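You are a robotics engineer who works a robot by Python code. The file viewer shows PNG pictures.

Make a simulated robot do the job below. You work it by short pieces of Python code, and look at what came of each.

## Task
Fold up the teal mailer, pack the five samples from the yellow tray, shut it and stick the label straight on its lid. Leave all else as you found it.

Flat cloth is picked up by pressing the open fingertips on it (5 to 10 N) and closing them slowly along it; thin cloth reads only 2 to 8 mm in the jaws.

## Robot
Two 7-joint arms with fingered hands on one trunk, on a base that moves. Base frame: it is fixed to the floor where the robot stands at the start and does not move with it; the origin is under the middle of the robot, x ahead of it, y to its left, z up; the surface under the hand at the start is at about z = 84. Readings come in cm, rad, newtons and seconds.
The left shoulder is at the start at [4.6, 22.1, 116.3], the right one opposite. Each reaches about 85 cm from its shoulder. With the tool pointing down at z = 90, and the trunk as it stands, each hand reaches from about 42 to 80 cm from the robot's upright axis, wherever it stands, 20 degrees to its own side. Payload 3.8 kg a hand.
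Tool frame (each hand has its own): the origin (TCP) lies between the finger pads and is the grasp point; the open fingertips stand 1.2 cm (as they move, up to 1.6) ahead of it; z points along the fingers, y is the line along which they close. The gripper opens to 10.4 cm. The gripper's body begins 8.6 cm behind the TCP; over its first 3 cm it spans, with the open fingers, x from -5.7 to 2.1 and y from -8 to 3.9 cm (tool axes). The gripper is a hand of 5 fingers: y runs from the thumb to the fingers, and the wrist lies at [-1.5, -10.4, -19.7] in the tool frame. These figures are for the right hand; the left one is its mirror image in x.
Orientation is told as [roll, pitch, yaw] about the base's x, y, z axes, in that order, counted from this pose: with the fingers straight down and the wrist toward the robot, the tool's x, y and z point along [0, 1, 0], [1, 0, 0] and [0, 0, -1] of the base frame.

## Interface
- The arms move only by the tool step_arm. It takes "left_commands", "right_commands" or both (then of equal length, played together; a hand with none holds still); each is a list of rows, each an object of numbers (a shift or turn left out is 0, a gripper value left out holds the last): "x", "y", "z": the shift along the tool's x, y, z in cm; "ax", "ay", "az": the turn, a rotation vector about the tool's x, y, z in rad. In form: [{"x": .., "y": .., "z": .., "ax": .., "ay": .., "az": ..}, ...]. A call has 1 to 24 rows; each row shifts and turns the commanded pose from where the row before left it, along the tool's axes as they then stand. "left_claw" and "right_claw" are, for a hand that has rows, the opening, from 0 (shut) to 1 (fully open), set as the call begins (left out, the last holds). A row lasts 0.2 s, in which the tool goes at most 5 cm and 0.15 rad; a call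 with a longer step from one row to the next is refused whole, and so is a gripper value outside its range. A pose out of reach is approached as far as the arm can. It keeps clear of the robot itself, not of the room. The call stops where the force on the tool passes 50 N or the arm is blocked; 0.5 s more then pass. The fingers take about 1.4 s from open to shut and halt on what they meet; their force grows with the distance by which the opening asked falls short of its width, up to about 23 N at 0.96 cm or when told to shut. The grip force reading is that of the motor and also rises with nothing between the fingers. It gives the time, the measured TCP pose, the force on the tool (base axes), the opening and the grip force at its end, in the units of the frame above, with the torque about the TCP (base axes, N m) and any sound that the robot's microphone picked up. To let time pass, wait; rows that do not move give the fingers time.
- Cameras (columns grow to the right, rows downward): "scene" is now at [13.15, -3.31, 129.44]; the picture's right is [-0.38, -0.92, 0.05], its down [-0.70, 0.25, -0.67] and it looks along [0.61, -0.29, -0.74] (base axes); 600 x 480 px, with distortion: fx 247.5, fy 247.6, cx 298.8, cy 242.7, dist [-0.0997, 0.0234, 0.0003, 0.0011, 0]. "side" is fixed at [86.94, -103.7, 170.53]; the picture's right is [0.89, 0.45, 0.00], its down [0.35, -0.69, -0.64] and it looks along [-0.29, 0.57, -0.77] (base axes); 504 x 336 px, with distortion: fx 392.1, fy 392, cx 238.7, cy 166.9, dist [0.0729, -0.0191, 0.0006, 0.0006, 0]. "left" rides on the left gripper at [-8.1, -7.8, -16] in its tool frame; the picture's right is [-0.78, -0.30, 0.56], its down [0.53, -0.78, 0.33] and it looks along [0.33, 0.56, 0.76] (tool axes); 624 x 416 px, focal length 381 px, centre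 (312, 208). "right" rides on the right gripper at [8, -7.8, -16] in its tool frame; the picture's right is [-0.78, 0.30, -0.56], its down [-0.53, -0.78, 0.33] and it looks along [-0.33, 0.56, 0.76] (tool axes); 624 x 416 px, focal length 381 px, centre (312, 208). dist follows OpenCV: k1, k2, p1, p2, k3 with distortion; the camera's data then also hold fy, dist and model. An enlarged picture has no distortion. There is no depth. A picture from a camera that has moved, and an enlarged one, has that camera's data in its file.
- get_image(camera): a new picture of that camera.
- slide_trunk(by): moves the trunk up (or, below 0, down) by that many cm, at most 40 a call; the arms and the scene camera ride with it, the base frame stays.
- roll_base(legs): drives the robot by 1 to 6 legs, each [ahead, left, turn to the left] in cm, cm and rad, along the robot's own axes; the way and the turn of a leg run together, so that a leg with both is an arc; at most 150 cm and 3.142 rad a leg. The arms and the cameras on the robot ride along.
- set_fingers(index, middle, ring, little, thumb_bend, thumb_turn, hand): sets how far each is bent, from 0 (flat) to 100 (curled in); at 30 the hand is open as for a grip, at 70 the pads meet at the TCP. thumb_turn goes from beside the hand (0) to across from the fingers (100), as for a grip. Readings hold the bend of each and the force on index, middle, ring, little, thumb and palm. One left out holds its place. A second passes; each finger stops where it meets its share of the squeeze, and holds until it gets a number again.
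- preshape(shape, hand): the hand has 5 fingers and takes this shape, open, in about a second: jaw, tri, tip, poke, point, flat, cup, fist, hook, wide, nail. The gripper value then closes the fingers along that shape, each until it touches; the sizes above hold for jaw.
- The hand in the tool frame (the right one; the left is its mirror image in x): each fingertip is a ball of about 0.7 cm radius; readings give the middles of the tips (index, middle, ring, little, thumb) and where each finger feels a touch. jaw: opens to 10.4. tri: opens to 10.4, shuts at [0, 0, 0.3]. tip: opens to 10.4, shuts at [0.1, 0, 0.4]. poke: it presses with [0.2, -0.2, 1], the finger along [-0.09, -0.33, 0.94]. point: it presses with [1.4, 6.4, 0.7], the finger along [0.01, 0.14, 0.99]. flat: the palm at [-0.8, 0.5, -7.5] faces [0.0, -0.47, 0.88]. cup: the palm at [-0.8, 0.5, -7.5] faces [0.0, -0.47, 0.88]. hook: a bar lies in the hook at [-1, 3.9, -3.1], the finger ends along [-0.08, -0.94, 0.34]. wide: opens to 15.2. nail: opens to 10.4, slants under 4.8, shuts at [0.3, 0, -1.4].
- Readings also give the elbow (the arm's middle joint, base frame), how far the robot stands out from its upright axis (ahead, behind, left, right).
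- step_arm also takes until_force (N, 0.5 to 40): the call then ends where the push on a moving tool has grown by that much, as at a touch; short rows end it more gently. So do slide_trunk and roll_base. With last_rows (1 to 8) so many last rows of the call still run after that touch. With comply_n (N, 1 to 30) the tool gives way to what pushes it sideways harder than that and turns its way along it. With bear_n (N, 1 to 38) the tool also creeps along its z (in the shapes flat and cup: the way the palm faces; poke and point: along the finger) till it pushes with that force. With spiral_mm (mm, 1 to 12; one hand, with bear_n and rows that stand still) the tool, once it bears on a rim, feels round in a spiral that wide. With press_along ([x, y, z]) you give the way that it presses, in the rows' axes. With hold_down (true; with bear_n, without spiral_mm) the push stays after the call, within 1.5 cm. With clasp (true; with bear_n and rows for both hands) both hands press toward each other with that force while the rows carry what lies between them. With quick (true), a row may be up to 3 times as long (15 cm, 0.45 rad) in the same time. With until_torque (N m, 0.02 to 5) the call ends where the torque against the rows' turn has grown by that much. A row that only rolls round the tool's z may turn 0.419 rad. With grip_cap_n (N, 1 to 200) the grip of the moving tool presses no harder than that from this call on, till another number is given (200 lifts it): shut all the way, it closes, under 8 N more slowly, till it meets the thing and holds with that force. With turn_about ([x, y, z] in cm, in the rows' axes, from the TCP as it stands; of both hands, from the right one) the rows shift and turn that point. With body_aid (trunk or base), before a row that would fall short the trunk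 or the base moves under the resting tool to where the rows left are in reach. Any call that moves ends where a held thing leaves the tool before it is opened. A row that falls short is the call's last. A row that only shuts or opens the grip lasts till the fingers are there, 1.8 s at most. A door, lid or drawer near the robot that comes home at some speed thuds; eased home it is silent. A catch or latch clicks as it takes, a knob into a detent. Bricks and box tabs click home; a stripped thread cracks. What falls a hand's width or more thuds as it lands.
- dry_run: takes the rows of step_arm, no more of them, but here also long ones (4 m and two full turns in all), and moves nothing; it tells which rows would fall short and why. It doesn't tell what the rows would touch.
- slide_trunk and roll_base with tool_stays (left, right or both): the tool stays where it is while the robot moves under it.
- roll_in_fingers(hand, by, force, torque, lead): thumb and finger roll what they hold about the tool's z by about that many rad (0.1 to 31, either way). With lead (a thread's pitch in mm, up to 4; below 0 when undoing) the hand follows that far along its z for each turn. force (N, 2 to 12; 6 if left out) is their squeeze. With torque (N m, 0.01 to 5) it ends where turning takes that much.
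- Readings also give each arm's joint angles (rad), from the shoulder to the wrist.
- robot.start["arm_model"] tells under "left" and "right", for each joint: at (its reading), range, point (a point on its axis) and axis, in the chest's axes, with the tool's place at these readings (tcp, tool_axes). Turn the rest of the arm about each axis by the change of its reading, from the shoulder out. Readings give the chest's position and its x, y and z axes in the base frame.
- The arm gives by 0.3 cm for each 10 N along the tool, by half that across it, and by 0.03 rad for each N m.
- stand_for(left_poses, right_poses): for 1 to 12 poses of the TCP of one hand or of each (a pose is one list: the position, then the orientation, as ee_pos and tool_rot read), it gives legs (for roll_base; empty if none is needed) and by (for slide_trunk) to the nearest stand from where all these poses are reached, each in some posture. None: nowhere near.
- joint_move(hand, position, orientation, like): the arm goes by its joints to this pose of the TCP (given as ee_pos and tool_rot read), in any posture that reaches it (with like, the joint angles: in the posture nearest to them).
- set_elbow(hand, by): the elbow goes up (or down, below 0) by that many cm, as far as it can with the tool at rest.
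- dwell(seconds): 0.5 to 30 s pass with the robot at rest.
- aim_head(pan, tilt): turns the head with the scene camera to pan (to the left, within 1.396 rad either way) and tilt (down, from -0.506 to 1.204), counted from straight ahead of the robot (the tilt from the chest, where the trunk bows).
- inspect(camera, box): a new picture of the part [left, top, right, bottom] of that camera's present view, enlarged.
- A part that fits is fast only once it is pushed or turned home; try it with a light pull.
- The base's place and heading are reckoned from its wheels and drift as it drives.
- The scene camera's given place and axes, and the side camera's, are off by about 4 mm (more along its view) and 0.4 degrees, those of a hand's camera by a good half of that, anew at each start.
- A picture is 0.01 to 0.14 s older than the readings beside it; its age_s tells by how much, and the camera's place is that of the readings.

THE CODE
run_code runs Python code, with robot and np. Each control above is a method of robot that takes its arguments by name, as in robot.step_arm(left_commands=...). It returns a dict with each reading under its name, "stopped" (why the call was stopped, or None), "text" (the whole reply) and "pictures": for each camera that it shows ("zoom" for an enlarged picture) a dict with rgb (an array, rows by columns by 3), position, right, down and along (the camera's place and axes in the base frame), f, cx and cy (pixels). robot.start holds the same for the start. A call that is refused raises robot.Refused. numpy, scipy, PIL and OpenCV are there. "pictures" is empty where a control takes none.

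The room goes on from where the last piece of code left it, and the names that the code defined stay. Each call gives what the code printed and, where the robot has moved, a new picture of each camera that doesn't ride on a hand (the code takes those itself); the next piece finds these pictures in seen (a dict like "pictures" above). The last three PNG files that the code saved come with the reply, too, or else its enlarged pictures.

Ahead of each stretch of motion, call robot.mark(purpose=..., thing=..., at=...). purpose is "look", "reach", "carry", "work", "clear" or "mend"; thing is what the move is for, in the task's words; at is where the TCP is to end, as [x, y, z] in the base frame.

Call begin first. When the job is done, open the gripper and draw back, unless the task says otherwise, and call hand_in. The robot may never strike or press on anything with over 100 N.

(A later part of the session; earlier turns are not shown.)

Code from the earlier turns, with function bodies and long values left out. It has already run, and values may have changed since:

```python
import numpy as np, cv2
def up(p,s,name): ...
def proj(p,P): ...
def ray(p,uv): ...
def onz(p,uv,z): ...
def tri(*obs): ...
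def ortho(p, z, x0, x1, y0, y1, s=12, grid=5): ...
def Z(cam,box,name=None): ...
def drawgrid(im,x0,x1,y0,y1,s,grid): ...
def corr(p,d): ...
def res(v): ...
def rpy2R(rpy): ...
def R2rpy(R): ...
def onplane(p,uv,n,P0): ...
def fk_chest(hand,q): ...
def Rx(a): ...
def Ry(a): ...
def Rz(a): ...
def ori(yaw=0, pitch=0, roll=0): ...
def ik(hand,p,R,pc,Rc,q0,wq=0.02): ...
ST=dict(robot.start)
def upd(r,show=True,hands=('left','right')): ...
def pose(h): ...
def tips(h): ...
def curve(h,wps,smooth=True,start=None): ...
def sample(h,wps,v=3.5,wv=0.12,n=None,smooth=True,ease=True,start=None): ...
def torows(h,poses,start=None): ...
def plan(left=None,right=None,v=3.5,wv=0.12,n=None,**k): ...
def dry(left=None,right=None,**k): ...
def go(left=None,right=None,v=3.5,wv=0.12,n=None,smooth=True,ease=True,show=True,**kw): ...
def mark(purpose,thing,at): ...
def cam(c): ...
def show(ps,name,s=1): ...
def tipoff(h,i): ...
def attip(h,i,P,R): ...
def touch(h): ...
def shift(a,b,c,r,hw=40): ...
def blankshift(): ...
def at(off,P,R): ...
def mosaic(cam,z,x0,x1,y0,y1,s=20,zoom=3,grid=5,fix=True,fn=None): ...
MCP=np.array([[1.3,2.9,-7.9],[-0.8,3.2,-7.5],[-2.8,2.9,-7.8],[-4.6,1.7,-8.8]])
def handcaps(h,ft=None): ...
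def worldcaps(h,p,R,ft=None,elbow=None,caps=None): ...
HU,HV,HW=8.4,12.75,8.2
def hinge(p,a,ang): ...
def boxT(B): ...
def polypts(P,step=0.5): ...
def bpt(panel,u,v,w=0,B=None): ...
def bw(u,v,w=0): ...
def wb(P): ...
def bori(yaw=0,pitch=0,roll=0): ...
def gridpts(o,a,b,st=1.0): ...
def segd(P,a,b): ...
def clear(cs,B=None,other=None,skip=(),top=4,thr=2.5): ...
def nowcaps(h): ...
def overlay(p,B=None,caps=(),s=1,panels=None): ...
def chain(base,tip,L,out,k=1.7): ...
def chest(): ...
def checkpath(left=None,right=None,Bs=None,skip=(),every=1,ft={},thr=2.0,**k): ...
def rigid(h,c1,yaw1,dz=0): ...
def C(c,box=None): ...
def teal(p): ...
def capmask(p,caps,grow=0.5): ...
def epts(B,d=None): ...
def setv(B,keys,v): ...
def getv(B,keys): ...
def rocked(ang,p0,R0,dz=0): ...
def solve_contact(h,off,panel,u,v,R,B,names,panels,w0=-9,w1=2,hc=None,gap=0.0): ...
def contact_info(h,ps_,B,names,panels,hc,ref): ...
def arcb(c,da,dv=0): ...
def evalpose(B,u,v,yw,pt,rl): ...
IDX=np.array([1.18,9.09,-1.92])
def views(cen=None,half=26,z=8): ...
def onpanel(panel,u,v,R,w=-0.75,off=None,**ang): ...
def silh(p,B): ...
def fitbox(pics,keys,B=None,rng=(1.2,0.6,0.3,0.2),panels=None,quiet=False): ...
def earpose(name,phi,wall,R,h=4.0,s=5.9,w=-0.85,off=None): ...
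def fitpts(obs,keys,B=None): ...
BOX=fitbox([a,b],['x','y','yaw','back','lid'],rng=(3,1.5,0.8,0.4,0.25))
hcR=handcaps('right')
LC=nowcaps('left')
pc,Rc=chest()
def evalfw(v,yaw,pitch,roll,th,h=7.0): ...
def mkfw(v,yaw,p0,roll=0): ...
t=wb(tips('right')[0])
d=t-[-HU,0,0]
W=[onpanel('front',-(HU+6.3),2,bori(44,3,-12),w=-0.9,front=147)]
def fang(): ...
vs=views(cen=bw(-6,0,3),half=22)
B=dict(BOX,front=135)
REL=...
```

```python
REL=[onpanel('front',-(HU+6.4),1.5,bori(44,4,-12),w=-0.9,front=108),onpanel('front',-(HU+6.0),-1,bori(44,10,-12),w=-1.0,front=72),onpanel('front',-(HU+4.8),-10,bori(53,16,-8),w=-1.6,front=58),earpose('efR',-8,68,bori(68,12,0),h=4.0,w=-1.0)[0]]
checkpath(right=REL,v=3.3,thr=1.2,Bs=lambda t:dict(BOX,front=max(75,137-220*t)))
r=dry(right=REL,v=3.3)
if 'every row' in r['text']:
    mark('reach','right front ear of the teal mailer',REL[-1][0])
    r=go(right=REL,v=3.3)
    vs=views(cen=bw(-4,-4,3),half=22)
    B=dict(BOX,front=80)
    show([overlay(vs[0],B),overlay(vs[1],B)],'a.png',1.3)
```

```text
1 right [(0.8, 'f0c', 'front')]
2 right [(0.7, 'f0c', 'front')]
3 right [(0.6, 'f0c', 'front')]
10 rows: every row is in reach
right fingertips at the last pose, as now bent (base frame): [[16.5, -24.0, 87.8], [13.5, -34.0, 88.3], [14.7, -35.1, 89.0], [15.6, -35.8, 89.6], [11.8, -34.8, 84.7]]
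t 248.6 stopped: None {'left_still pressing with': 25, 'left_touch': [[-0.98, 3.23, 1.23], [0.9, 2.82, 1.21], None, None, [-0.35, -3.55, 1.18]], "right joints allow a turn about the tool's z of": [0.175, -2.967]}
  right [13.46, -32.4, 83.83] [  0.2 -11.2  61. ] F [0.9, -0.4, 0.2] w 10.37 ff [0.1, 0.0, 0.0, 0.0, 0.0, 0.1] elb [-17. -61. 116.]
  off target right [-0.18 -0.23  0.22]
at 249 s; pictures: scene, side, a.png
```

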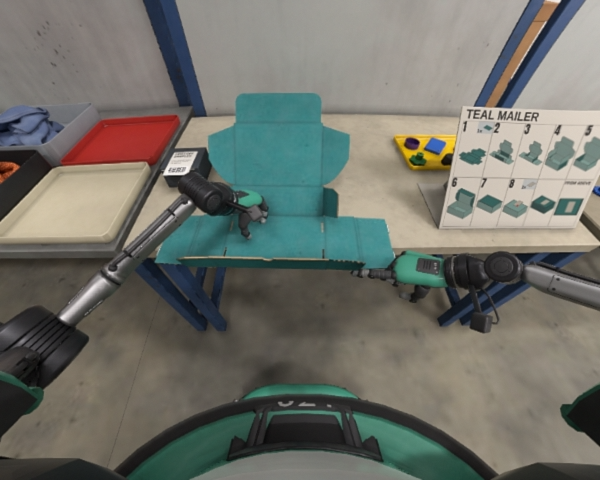

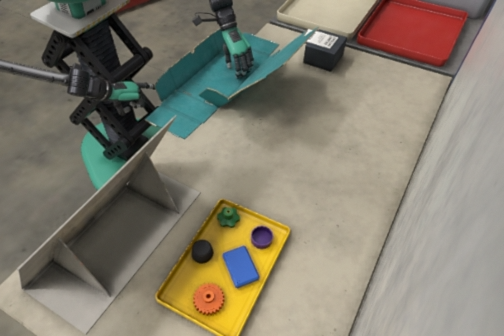

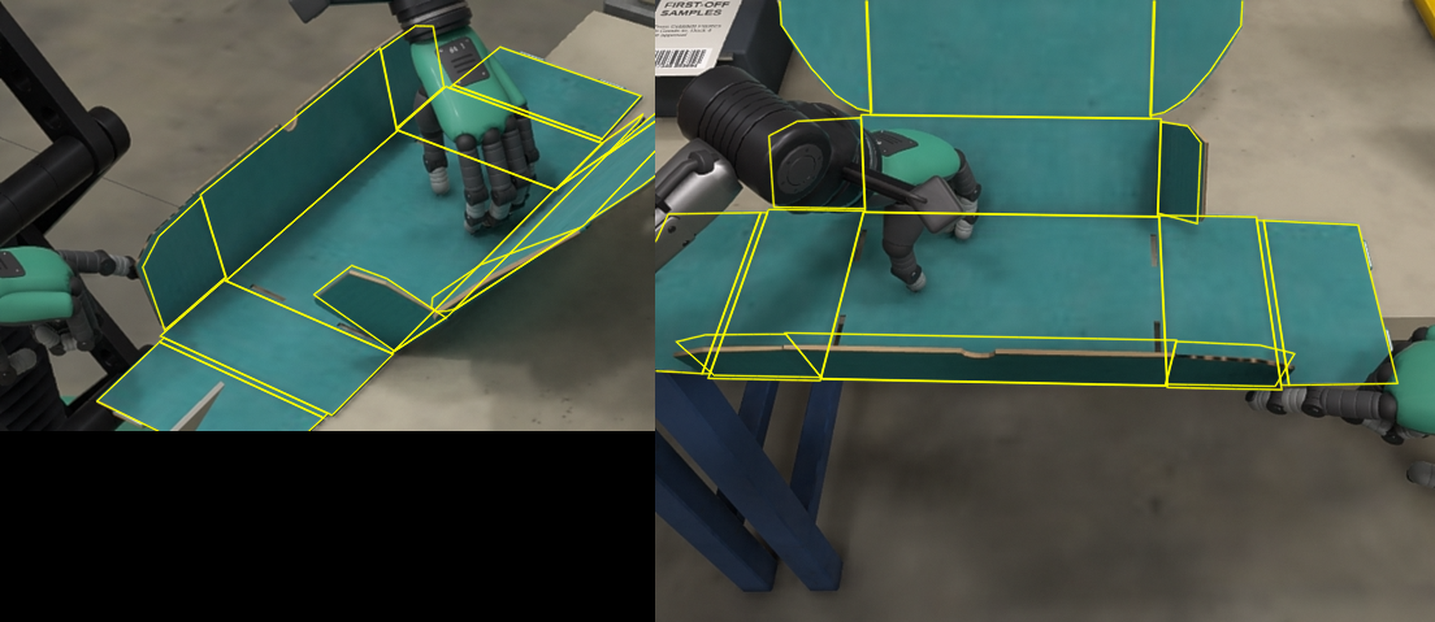

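```python
BOX['front']=73
SEQ=[(0,77,69,8),(28,84,74,3),(58,84,82,-1),(90,80,92,-3),(118,75,102,-4)]
EF=[earpose('efR',ph,wl,bori(yw,pt,0),h=4.0,s=5.8)[0] for ph,wl,yw,pt in SEQ]
for (p,R),(ph,wl,yw,pt) in zip(EF,SEQ):
    q,e,el,wr=ik('right',p,R,pc,Rc,np.array(ST['right_joint angles']))
    print(ph,wb(p+R@IDX).round(1),round(e,2),q.round(2),wr.round(),clear(worldcaps('right',p,R,elbow=el,caps=hcR),dict(BOX,front=wl,efR=ph),other=LC,skip=(('f0c','efR'),),thr=2.5))
r=dry(right=EF,v=2.0)
```

```text
0 [-10.1 -18.4   3.7] 0.0 [ 0.52  1.38 -0.97  2.07  1.78 -0.59 -0.89] [ 11. -45. 103.] [(-0.1, 'f0b', 'efR')]
28 [ -6.9 -18.1   4.2] 0.0 [ 0.69  1.23 -0.98  1.93  1.71 -0.85 -0.86] [ 16. -44. 105.] [(0.3, 'f0b', 'efR')]
58 [ -4.4 -16.4   4.4] 0.0 [ 0.88  1.04 -1.05  1.75  1.68 -1.06 -0.93] [ 22. -42. 107.] [(0.5, 'f0b', 'efR')]
90 [ -3.4 -13.5   4.9] 0.0 [ 1.02  0.87 -1.12  1.59  1.69 -1.2  -1.05] [ 27. -39. 108.] [(0.7, 'f0b', 'efR')]
118 [ -4.1 -10.6   5.3] 0.0 [ 1.1   0.73 -1.18  1.48  1.7  -1.29 -1.16] [ 29. -35. 109.] [(0.8, 'f0b', 'efR'), (1.6, 'f3a', 'ebR')]
11 rows: every row is in reach
right fingertips at the last pose, as now bent (base frame): [[24.6, -17.0, 89.6], [27.7, -26.1, 93.0], [29.3, -26.2, 93.8], [30.4, -26.1, 94.4], [26.9, -28.6, 89.9]]
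at 249 s; pictures: scene, side
```

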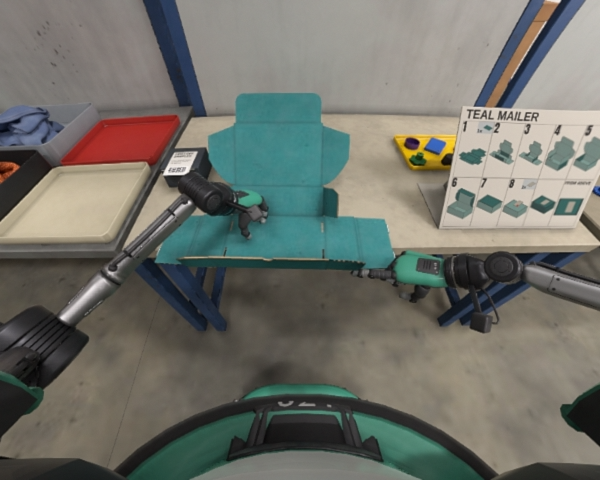

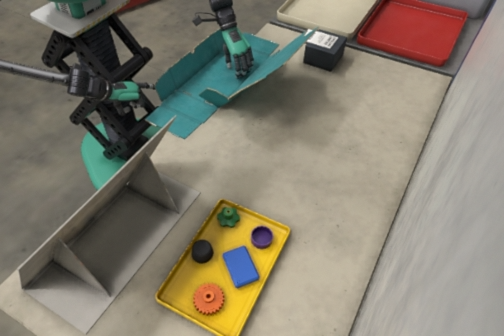

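```python
EF=[earpose('efR',ph,wl,bori(yw,pt,0),h=3.4,s=5.8)[0] for ph,wl,yw,pt in SEQ]
mark('work','right front ear of the teal mailer',EF[-1][0])
r=go(right=EF,v=2.0)
print(wb(tips('right')[0]).round(2),touch('right'))
vs=views(cen=bw(-4,-8,3),half=16)
B=dict(BOX,front=75,efR=118)
show([overlay(vs[0],B),overlay(vs[1],B)],'a.png',1.3)
```

```text
t 251.2 stopped: None {'left_still pressing with': 25, 'left_touch': [[-0.95, 3.3, 1.24], [0.87, 3.0, 1.23], None, None, [-0.44, -3.57, 1.17]], 'right_touch': [[0.96, 9.68, -1.56], None, None, None, None], "right joints allow a turn about the tool's z of": [2.618, -2.094]}
  right [26.87, -26.09, 87.86] [-0.1  3.9 96.8] F [1.2, -0.6, 0.6] w 10.06 ff [0.6, 0.1, 0.1, 0.0, 0.0, 0.1] elb [  1. -50. 109.]
[ -3.63 -10.5    4.71] {0: ([24.75, -16.51, 88.76], [-0.48, 0.6, -0.31])}
at 252 s; pictures: scene, side, a.png
```

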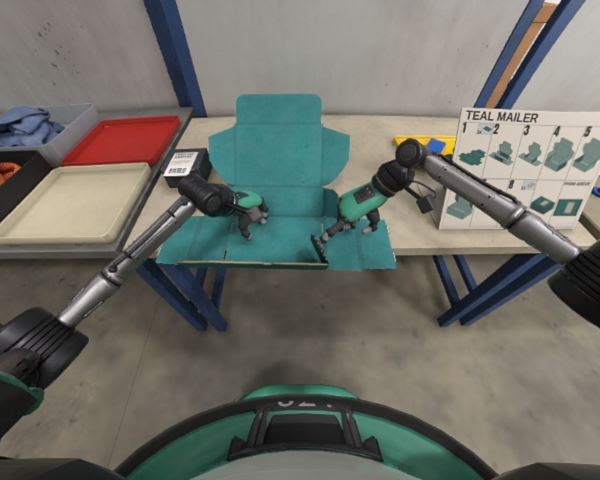

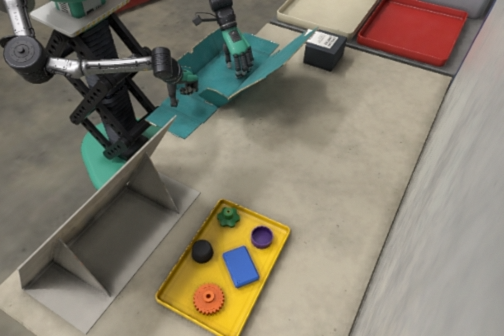

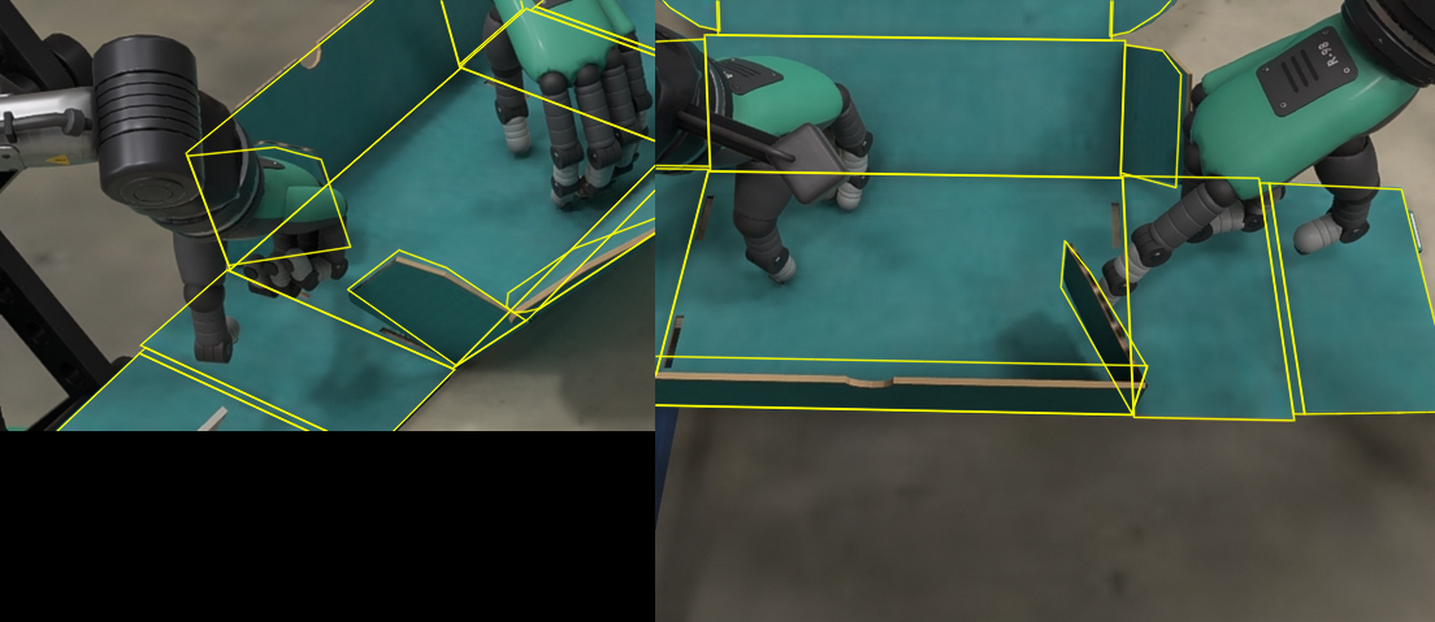

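```python
W=[earpose('efR',136,68,bori(104,-4,0),h=3.2,s=5.8)[0]]
print(clear(worldcaps('right',*W[0],caps=hcR),dict(BOX,front=68,efR=136),other=LC,skip=(('f0c','efR'),),thr=2.5))
r=go(right=W,n=4,ease=False)
print(wb(tips('right')[0]).round(2),touch('right'))
vs=views(cen=bw(-4,-8,3),half=16)
B=dict(BOX,front=66,efR=130)
show([overlay(vs[0],B),overlay(vs[1],B)],'a.png',1.3)
```

```text
[(0.9, 'f0b', 'efR'), (2.0, 'f3a', 'ebR')]
t 253.2 stopped: None {'left_still pressing with': 25, 'left_touch': [[-0.97, 3.19, 1.12], [0.89, 2.88, 1.18], None, None, [-0.4, -3.58, 1.13]], 'right_touch': [[1.25, 10.36, -2.47], None, None, None, None], "right joints allow a turn about the tool's z of": [2.618, -2.094]}
  right [26.32, -24.44, 87.63] [ 0.1  4.1 98. ] F [0.6, -0.2, -0.1] w 10.79 ff [0.5, 0.1, 0.0, 0.0, 0.1, 0.0] elb [  1. -50. 109.]
[-4.86 -8.45  5.06] {0: ([23.63, -14.21, 89.36], [-0.59, 0.73, -0.05])}
at 253 s; pictures: scene, side, a.png
```

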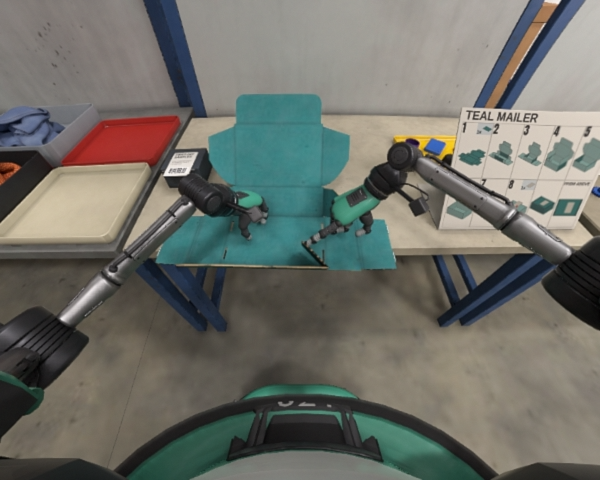

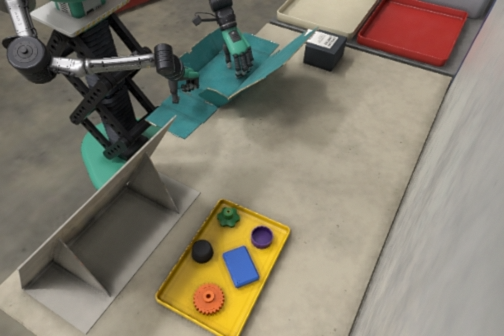

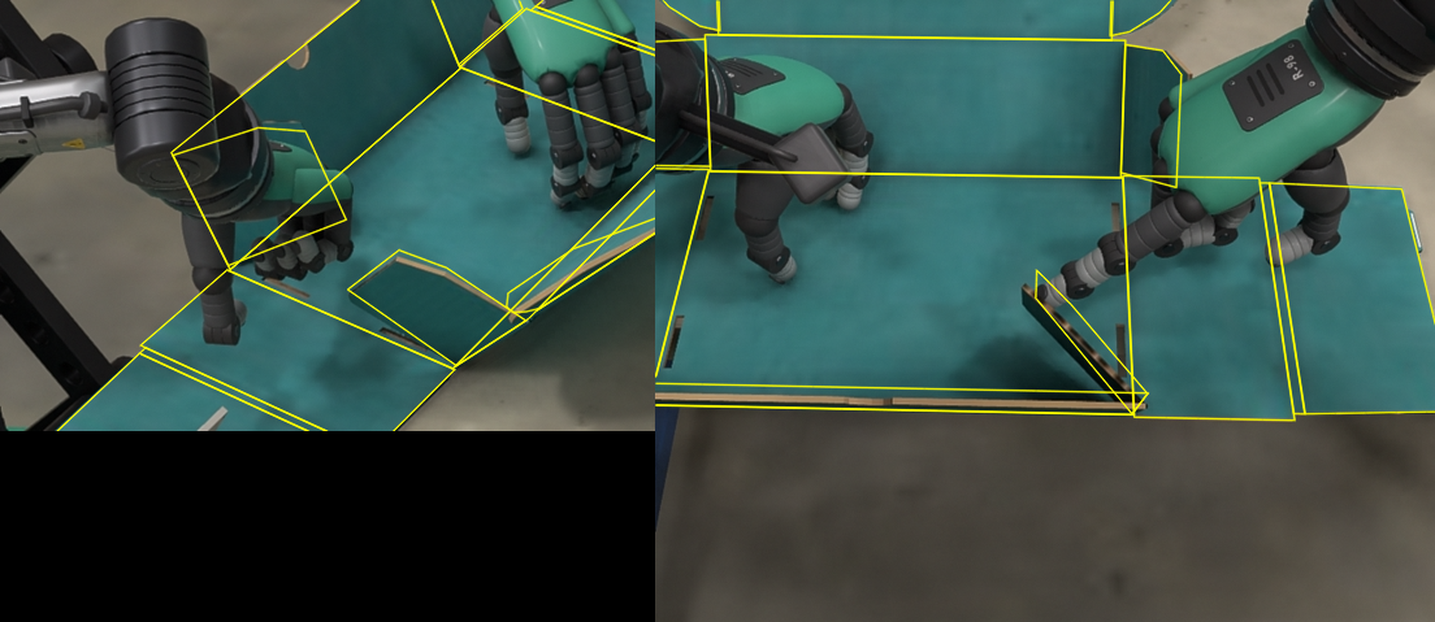

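```python
W=[earpose('efR',153,61,bori(106,-4,0),h=3.2,s=5.8)[0]]
print(wb(W[0][0]+W[0][1]@IDX),clear(worldcaps('right',*W[0],caps=hcR),dict(BOX,front=61,efR=153),other=LC,skip=(('f0c','efR'),),thr=2.5))
r=go(right=W,n=4,ease=False,until_force=2.5)
print(wb(tips('right')[0]).round(2),touch('right'))
vs=views(cen=bw(-4,-8,3),half=16)
B=dict(BOX,front=58,efR=148)
show([overlay(vs[0],B),overlay(vs[1],B)],'a.png',1.3)
```

```text
[-6.986 -7.838  4.443] [(1.0, 'f0b', 'efR')]
t 254.7 stopped: None {'left_still pressing with': 25, 'left_touch': [[-1.01, 3.17, 1.33], [0.84, 2.86, 1.2], None, None, [-0.37, -3.55, 1.2]], 'right_touch': [[1.11, 10.44, -2.44], None, None, None, None], "right joints allow a turn about the tool's z of": [2.618, -2.094]}
  right [24.99, -23.03, 87.42] [ -0.1   4.1 100.5] F [0.7, -1.1, -0.6] w 10.84 ff [0.7, 0.1, 0.0, 0.0, 0.1, 0.0] elb [  1. -50. 109.]
[-6.68 -7.13  4.88] {0: ([21.97, -12.82, 89.11], [-0.56, 0.63, -0.12])}
at 255 s; pictures: scene, side, a.png
```

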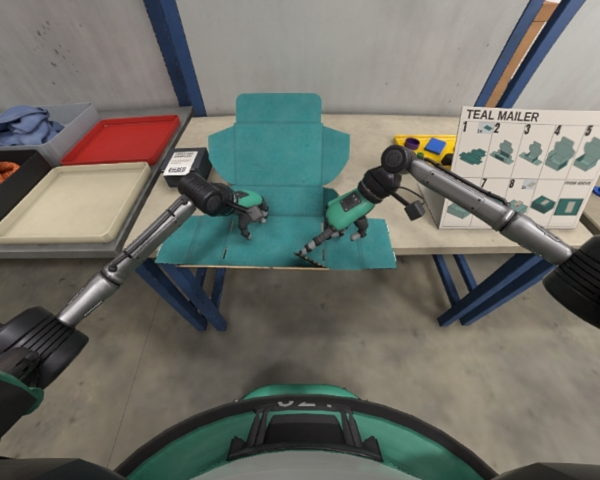

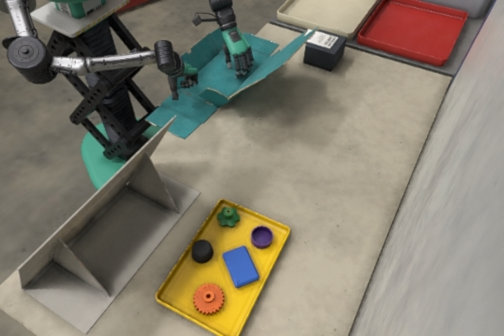

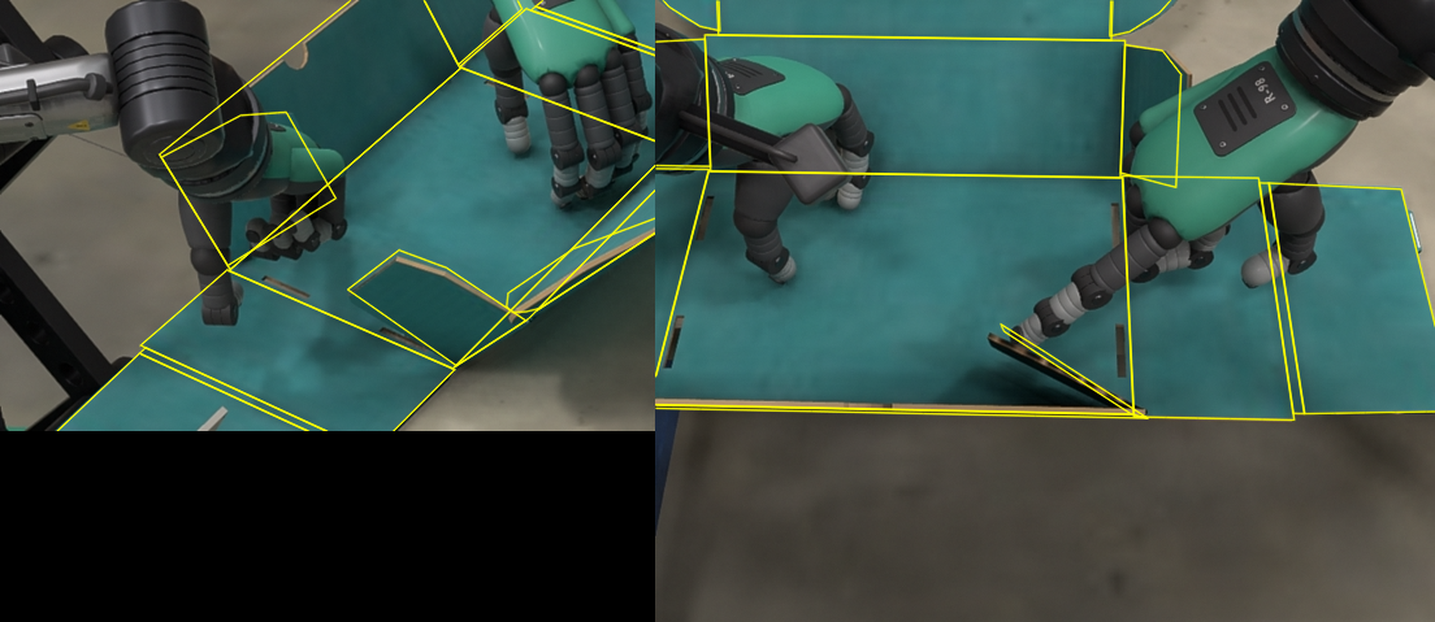

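```python
W=[earpose('efR',ph,64,bori(yw,-4,0),h=3.2,s=5.8)[0] for ph,yw in((125,100),(95,92),(62,86))]
mark('clear','right front ear of the teal mailer',W[-1][0])
checkpath(right=W,v=2.5,thr=1.2,skip=('efR',))
r=go(right=W,v=2.5)
print(wb(tips('right')[0]).round(2),touch('right'))
vs=views(cen=bw(-2,-8,3),half=16)
B=dict(BOX,front=66,efR=85)
show([overlay(vs[0],B),overlay(vs[1],B)],'a.png',1.3)
```

```text
t 256.7 stopped: None {'left_still pressing with': 25, 'left_touch': [[-0.95, 3.17, 1.19], [0.96, 2.93, 1.23], None, None, [-0.4, -3.46, 1.29]], "right joints allow a turn about the tool's z of": [3.316, -2.443]}
  right [22.37, -31.84, 88.17] [-0.1  4.2 80.2] F [0.2, 0.1, 0.3] w 10.31 ff [0.0, 0.0, 0.0, 0.0, 0.0, 0.0] elb [ -6. -57. 111.]
[ -5.51 -16.15   5.12] None
at 257 s; pictures: scene, side, a.png
```

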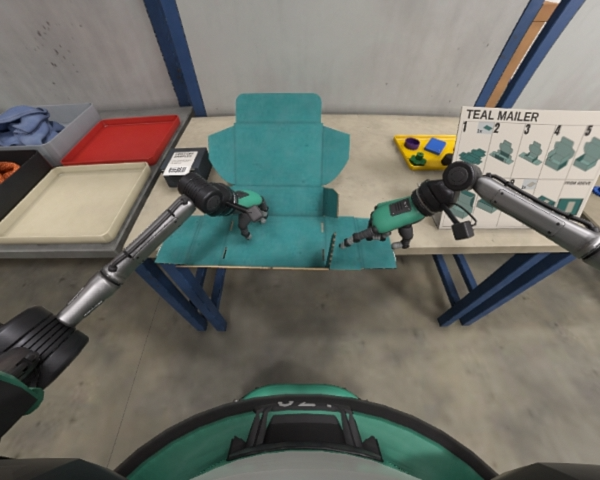

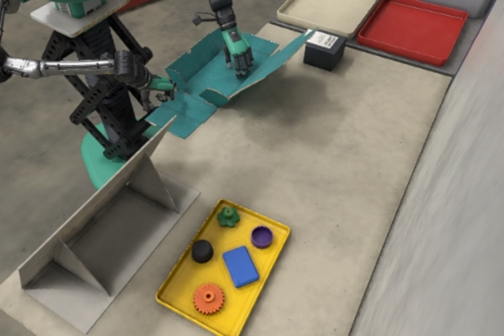

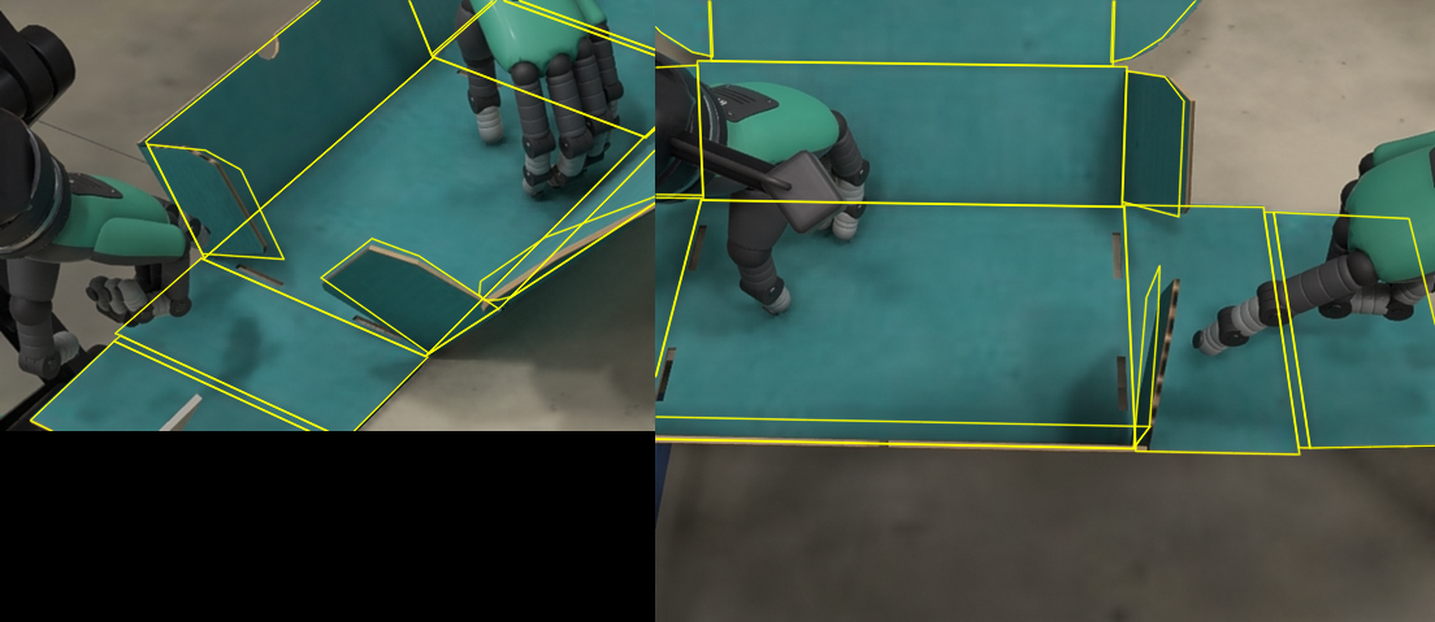

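```python
B=dict(BOX,front=59,efR=79,ebR=69,back=49)
show([overlay(vs[0],B),overlay(vs[1],B)],'a.png',1.3)
BOX.update(front=59,efR=79,ebR=69)
pL,RL=pose('left'); print(wb(pL),[wb(t).round(1) for t in tips('left')])
hcL=handcaps('left')
for du in(0,-1.5,-2.5,-3.2):
    p=pL+Rz(BOX['yaw'])@np.array([du,0,0])
    print(du,clear(worldcaps('left',p,RL,caps=hcL),dict(BOX,front=92,back=92),skip=('base','table'),thr=4))
pl=C('left'); show([overlay(pl,caps=nowcaps('left'))],'b.png',1.5)
```

```text
[3.02  5.314 1.09 ] [array([5.5, 3.5, 0.7]), array([6.2, 5. , 0.7]), array([7. , 6.6, 1.1]), array([7.8, 7.7, 2.3]), array([0.2, 6.6, 0.9])]
0 [(-1.0, 'f2a', 'back'), (-0.5, 'f3a', 'lid'), (1.9, 'palm3', 'fL'), (3.3, 'f3a', 'ebL')]
-1.5 [(-0.1, 'f3a', 'back'), (0.7, 'f3a', 'lid'), (3.0, 'f3a', 'fL'), (3.8, 'f3a', 'ebL')]
-2.5 [(0.9, 'f3a', 'back'), (1.5, 'f3a', 'lid'), (3.3, 'tha', 'front'), (3.6, 'f3a', 'fL')]
-3.2 [(1.6, 'f3a', 'back'), (2.1, 'f3a', 'lid'), (2.6, 'tha', 'front')]
at 257 s; pictures: a.png, b.png
```

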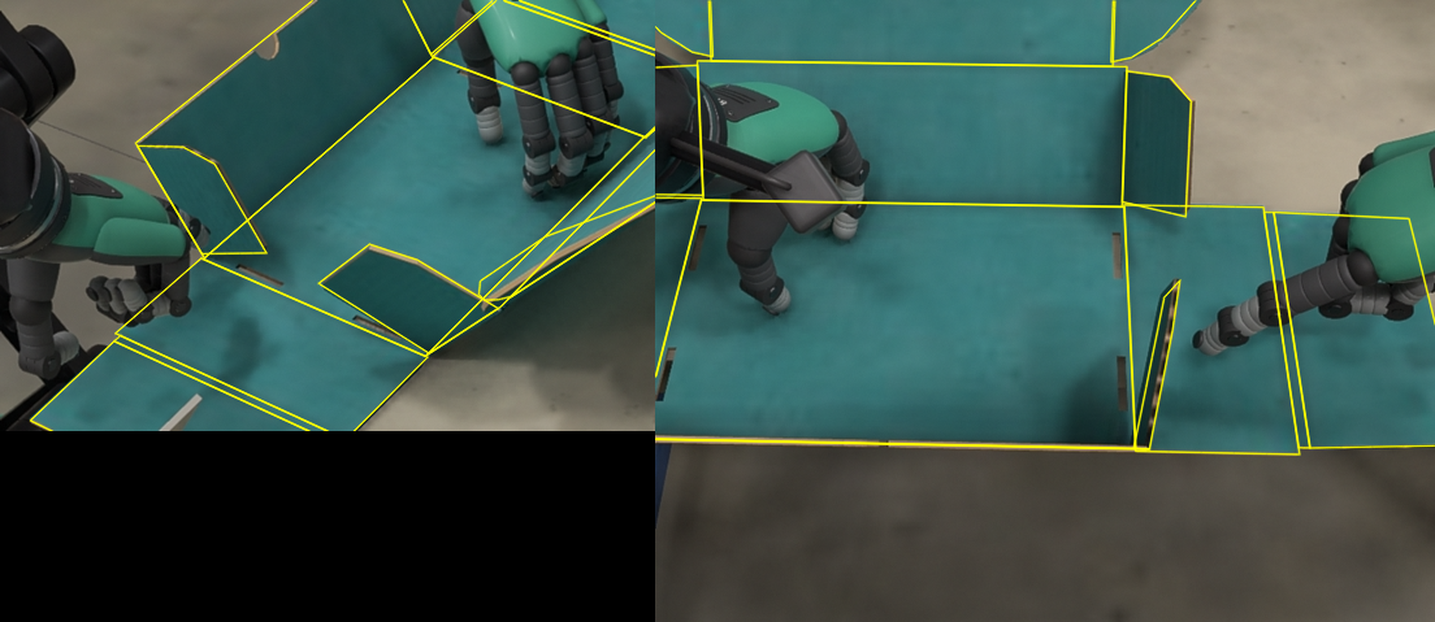

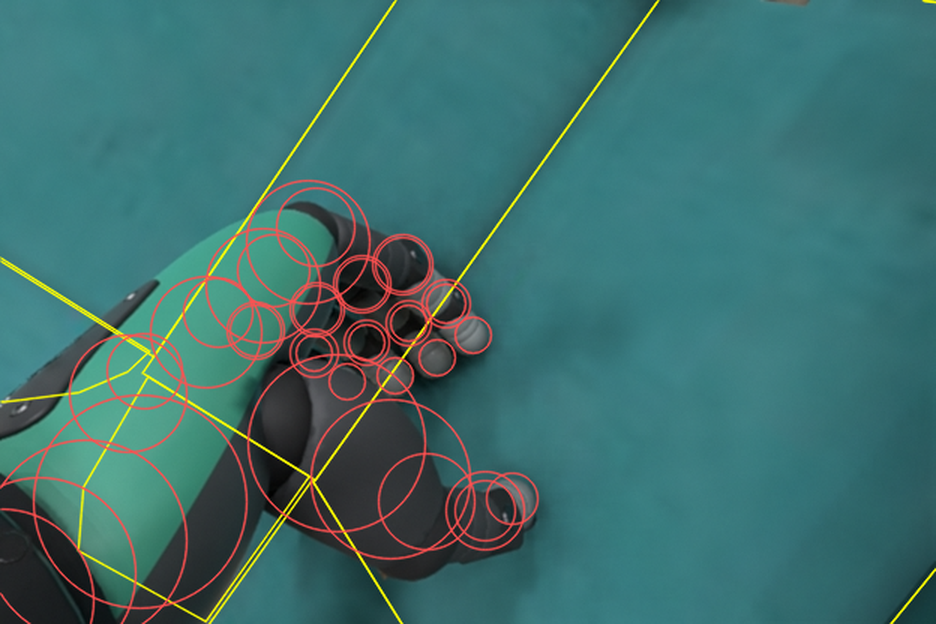

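```python
def eartop(name,wall,phi,R,s=4.6,over=1.3,gap=0.0,off=None,r=0.8):
    sg=1 if name[-1]=='L' else -1; bk=name[1]=='b'; B=dict(BOX,**{name:phi,('back' if bk else 'front'):wall})
    e=bpt(name,(1 if bk else -1)*(HU+7.65+r+gap),sg*(12.62+s),0,B)
    o=np.array(IDX if off is None else off,float); d=R@(o-MCP[0]*[-sg,1,1]); d/=np.linalg.norm(d)
    return at(o,e+d*over,R),B
pL2=pL+Rz(BOX['yaw'])@np.array([-2.6,0,0]); LC2=worldcaps('left',pL2,RL,caps=hcL,elbow=ST['left_elbow'])
for yaw,pt,rl in((60,25,0),(45,25,0),(50,20,-10),(35,25,0)):
    print(yaw,pt,rl)
    for th in(49,62,75,88):
        (p,R),B=eartop('ebR',th,70,bori(yaw,pt,rl))
        q,e,el,wr=ik('right',p,R,pc,Rc,np.array(ST['right_joint angles']))
        print('  ',th,wb(p+R@IDX).round(1),round(e,2),round(q[3],2),clear(worldcaps('right',p,R,elbow=el,caps=hcR),B,other=LC2,skip=(('f0c','ebR'),('f0b','ebR')),thr=2.5))
```

```text
60 25 0
   49 [ 11.3 -13.1   8.8] 0.0 1.39 [(1.0, 'f0a', 'ebR'), (2.1, 'f0c', 'fR')]
   62 [  9.2 -13.1   9.1] 0.0 1.5 [(1.3, 'f0a', 'ebR'), (2.2, 'f0c', 'fR')]
   75 [  7.  -13.1   8.9] 0.0 1.59 [(1.5, 'f0a', 'ebR'), (2.2, 'f0c', 'fR')]
   88 [  5.  -13.1   8.2] 0.0 1.67 [(1.7, 'f0a', 'ebR'), (2.0, 'thc', 'iR'), (2.2, 'thc', 'pR'), (2.3, 'f0c', 'fR')]
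45 25 0
   49 [ 11.6 -13.3   8.8] 0.0 1.66 [(0.5, 'f0a', 'ebR'), (1.9, 'f0c', 'fR')]
   62 [  9.4 -13.3   9.1] 0.0 1.75 [(0.9, 'f0a', 'ebR'), (1.9, 'f0c', 'fR')]
   75 [  7.3 -13.3   8.9] 0.0 1.83 [(1.3, 'f0a', 'ebR'), (1.9, 'f0c', 'fR')]
   88 [  5.3 -13.3   8.2] 0.0 1.89 [(1.6, 'f0a', 'ebR'), (2.0, 'thc', 'iR'), (2.0, 'thc', 'pR'), (2.0, 'thc', 'sR')]
50 20 -10
   49 [ 11.5 -13.4   8.7] 0.0 1.67 [(0.6, 'f0a', 'ebR'), (1.9, 'f0c', 'fR')]
   62 [  9.4 -13.4   9. ] 0.0 1.76 [(1.0, 'f0a', 'ebR'), (1.9, 'f0c', 'fR')]
   75 [  7.3 -13.4   8.8] 0.0 1.85 [(1.4, 'f0a', 'ebR'), (2.0, 'f0c', 'fR')]
   88 [  5.2 -13.4   8.1] 0.0 1.91 [(1.7, 'f0a', 'ebR'), (2.1, 'f0c', 'fR')]
35 25 0
   49 [ 11.7 -13.5   8.8] 0.0 1.79 [(0.3, 'f0a', 'ebR'), (1.7, 'f0c', 'fR')]
   62 [  9.6 -13.5   9.1] 0.0 1.88 [(0.7, 'f0a', 'ebR'), (1.7, 'f0c', 'fR')]
   75 [  7.4 -13.5   8.9] 0.0 1.95 [(1.2, 'f0a', 'ebR'), (1.8, 'f0c', 'fR')]
   88 [  5.4 -13.5   8.2] 0.0 2.01 [(1.6, 'f0a', 'ebR'), (1.9, 'f0c', 'fR'), (2.0, 'thc', 'sR'), (2.1, 'thc', 'pR')]
at 257 s; pictures: none, as the robot has not moved
```

```python
Rr=bori(60,25,0)
WR=[at(IDX,bw(0,-17.5,10.3),bori(76,8,0)),at(IDX,bw(7.5,-15.3,12.2),bori(64,21,0)),eartop('ebR',49,70,Rr,gap=1.0)[0]]
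d=Rz(BOX['yaw'])@np.array([-2.6,0,0]); RLn=bori(-25,0,0)
WL=[(pL+[0,0,2.3],RLn),(pL+d*0.6+[0,0,2.4],RLn),(pL+d+[0,0,1.6],RLn)]
checkpath(left=WL,right=WR,v=3.0,thr=1.2,skip=('base','table'))
r=dry(left=WL,right=WR,v=3.0)
if 'short' not in r['text']:
    mark('reach','back wall of the teal mailer',WR[-1][0])
    r=go(left=WL,right=WR,v=3.0)
    print([wb(t).round(1) for t in tips('left')],wb(tips('right')[0]).round(2))
```

```text
7 right [(1.2, 'f0b', 'ebR')]
8 rows: every row is in reach
left fingertips at the last pose, as now bent (base frame): [[32.8, -3.5, 85.1], [33.7, -2.1, 85.1], [34.6, -0.6, 85.5], [35.5, 0.5, 86.7], [27.8, 0.1, 85.3]]
right fingertips at the last pose, as now bent (base frame): [[40.5, -21.2, 93.9], [36.4, -30.3, 92.3], [37.4, -31.7, 92.9], [38.1, -32.7, 93.4], [35.1, -30.2, 88.5]]
t 259.5 stopped: None {'left_touch': [[-0.99, 3.15, 1.2], [0.71, 2.99, 1.21], None, None, None], "left joints allow a turn about the tool's z of": [3.142, -1.92], "right joints allow a turn about the tool's z of": [0.175, -2.094]}
  left [30.56, -1.49, 85.57] [ -0.3   1.2 -30.7] F [-0.1, 1.4, 1.9] w 4.66 ff [2.2, 0.4, 0.1, 0.1, 0.1, 0.0] elb [ -1.  27. 101.]
  right [37.03, -27.87, 88.23] [  0.1 -24.9  54.2] F [-0.3, 0.0, -0.1] w 10.3 ff [0.0, 0.0, 0.1, 0.1, 0.0, 0.1] elb [ -4. -52. 106.]
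  off target left [-0.27  0.28 -1.47]
[array([2.6, 3.7, 0.8]), array([3.3, 5.3, 0.8]), array([4.1, 6.8, 1.2]), array([4.9, 8. , 2.4]), array([-2.7,  6.9,  1.1])] [ 11.92 -13.02   9.5 ]
at 260 s; pictures: scene, side
```

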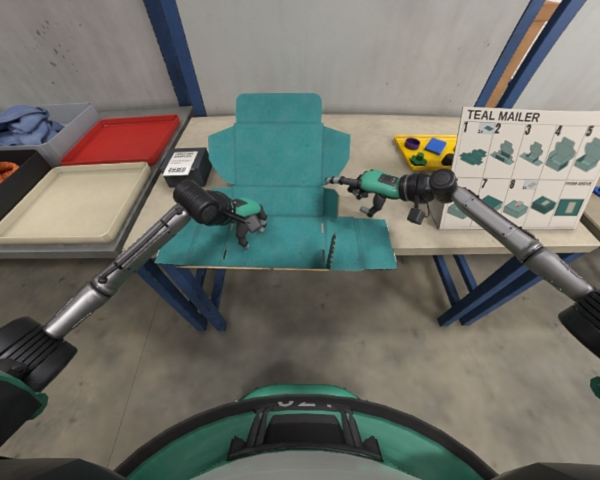

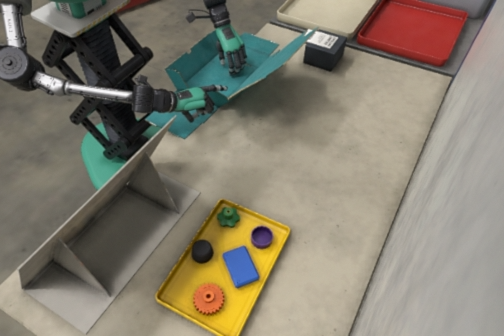

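```python
mark('work','base of the teal mailer',pose('left')[0])
r=upd(robot.step_arm(left_commands=[{}]*3,bear_n=25,hold_down=True),hands=('left',))
vs=views(cen=bw(4,-8,5),half=18)
show([overlay(vs[0]),overlay(vs[1])],'a.png',1.3)
pr=C('right'); show([overlay(pr)],'b.png',1.5)
```

```text
t 260.5 stopped: None {'left_mean force': [-0.05, 0.22, 14.63], 'left_still pressing with': 25, 'left_touch': [[-1.1, 3.05, 1.07], [0.87, 2.81, 1.07], None, None, [-0.4, -3.68, 1.22]], 'right_mean force': [-0.12, 0.14, -0.22], "left joints allow a turn about the tool's z of": [3.142, -1.92]}
  left [30.6, -1.7, 85.34] [ -0.1   0.5 -30.6] F [-1.1, 1.8, 24.0] w 4.75 ff [12.1, 2.3, 0.0, 0.0, 9.5, 0.0] elb [ -1.  27. 101.]
at 261 s; pictures: scene, side, a.png, b.png
```

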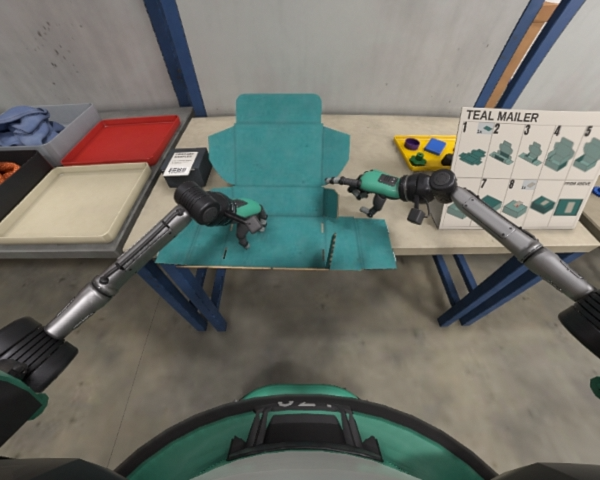

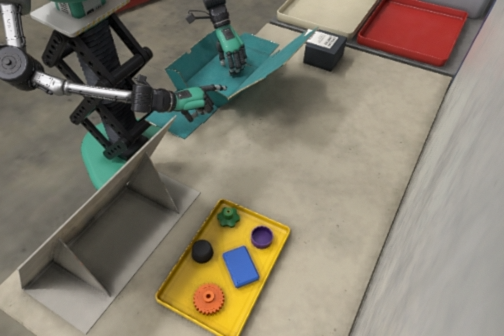

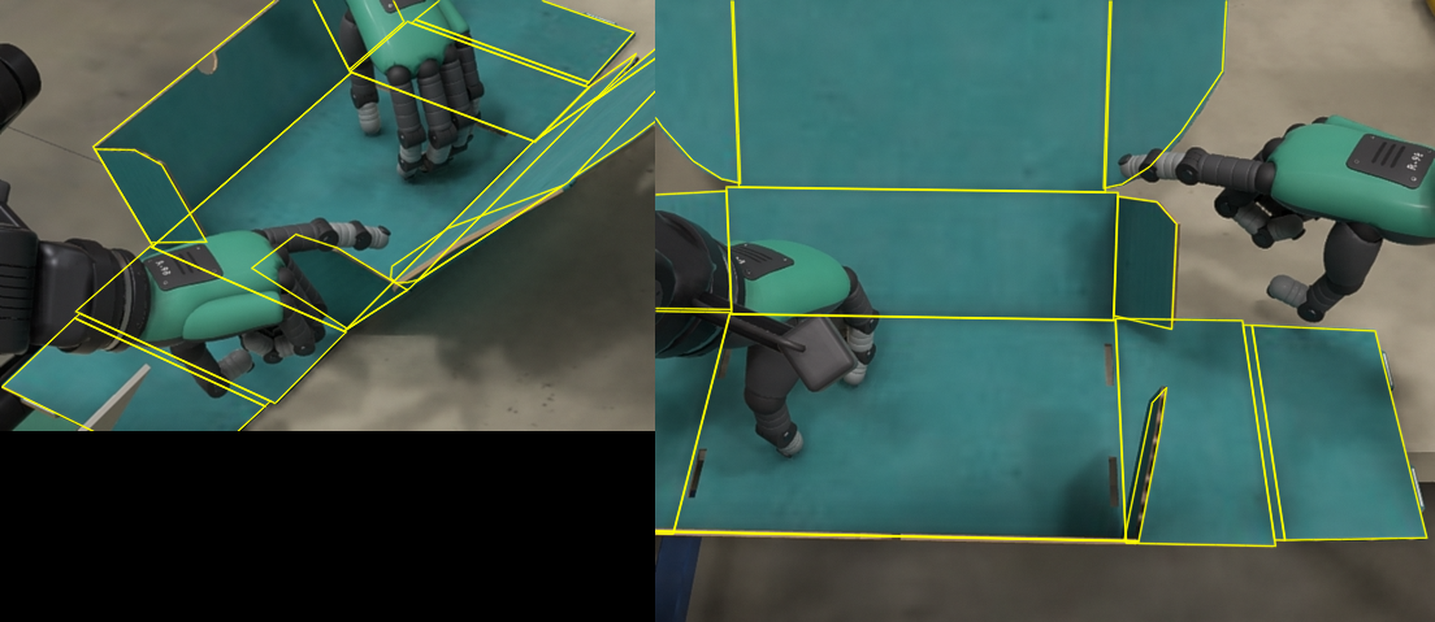

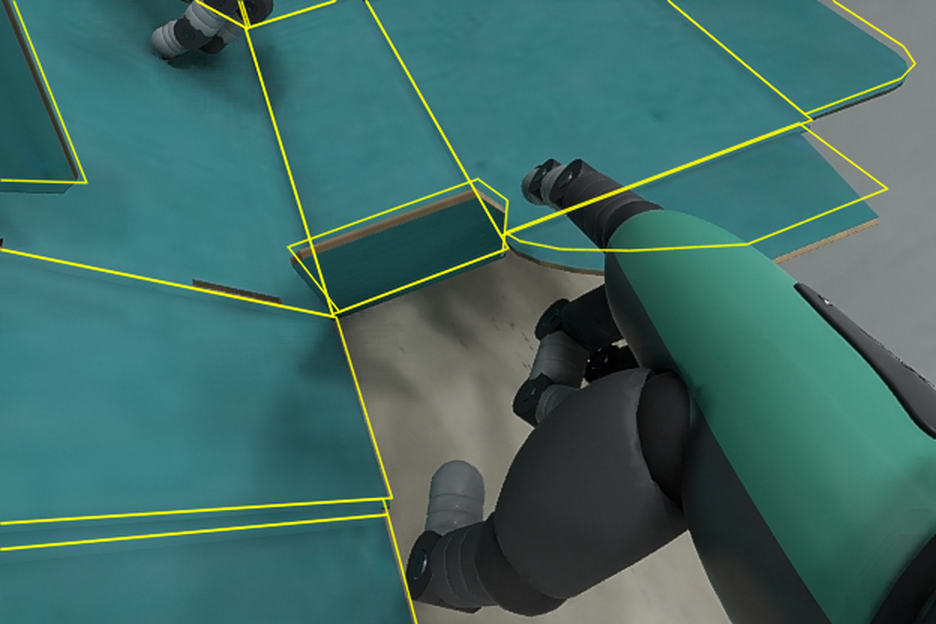

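```python
BOX['fR']=12
W=[eartop('ebR',th,69,Rr,s=4.4,over=1.5)[0] for th in(49,62,75,87)]
mark('work','back wall of the teal mailer',W[-1][0])
r=go(right=W,v=1.2)
print(wb(tips('right')[0]).round(2),touch('right'))
vs=views(cen=bw(4,-8,8),half=20)
B=dict(BOX,back=85)
show([overlay(vs[0],B),overlay(vs[1],B)],'a.png',1.3)
pr=C('right'); show([overlay(pr,B)],'b.png',1.5)
```

```text
t 263.2 stopped: None {'left_still pressing with': 25, 'left_touch': [[-0.94, 3.26, 1.21], [0.81, 3.07, 1.17], None, None, [-0.42, -3.44, 1.22]], "right joints allow a turn about the tool's z of": [0.175, -2.443]}
  right [31.0, -27.26, 86.93] [ -0.1 -25.   54.3] F [0.0, 0.1, 0.7] w 10.31 ff [0.0, 0.0, 0.0, 0.0, 0.0, 0.1] elb [ -8. -55. 106.]
  off target right [ 0.34 -0.06 -0.  ]
[  5.84 -13.02   8.22] None
at 263 s; pictures: scene, side, a.png, b.png
```

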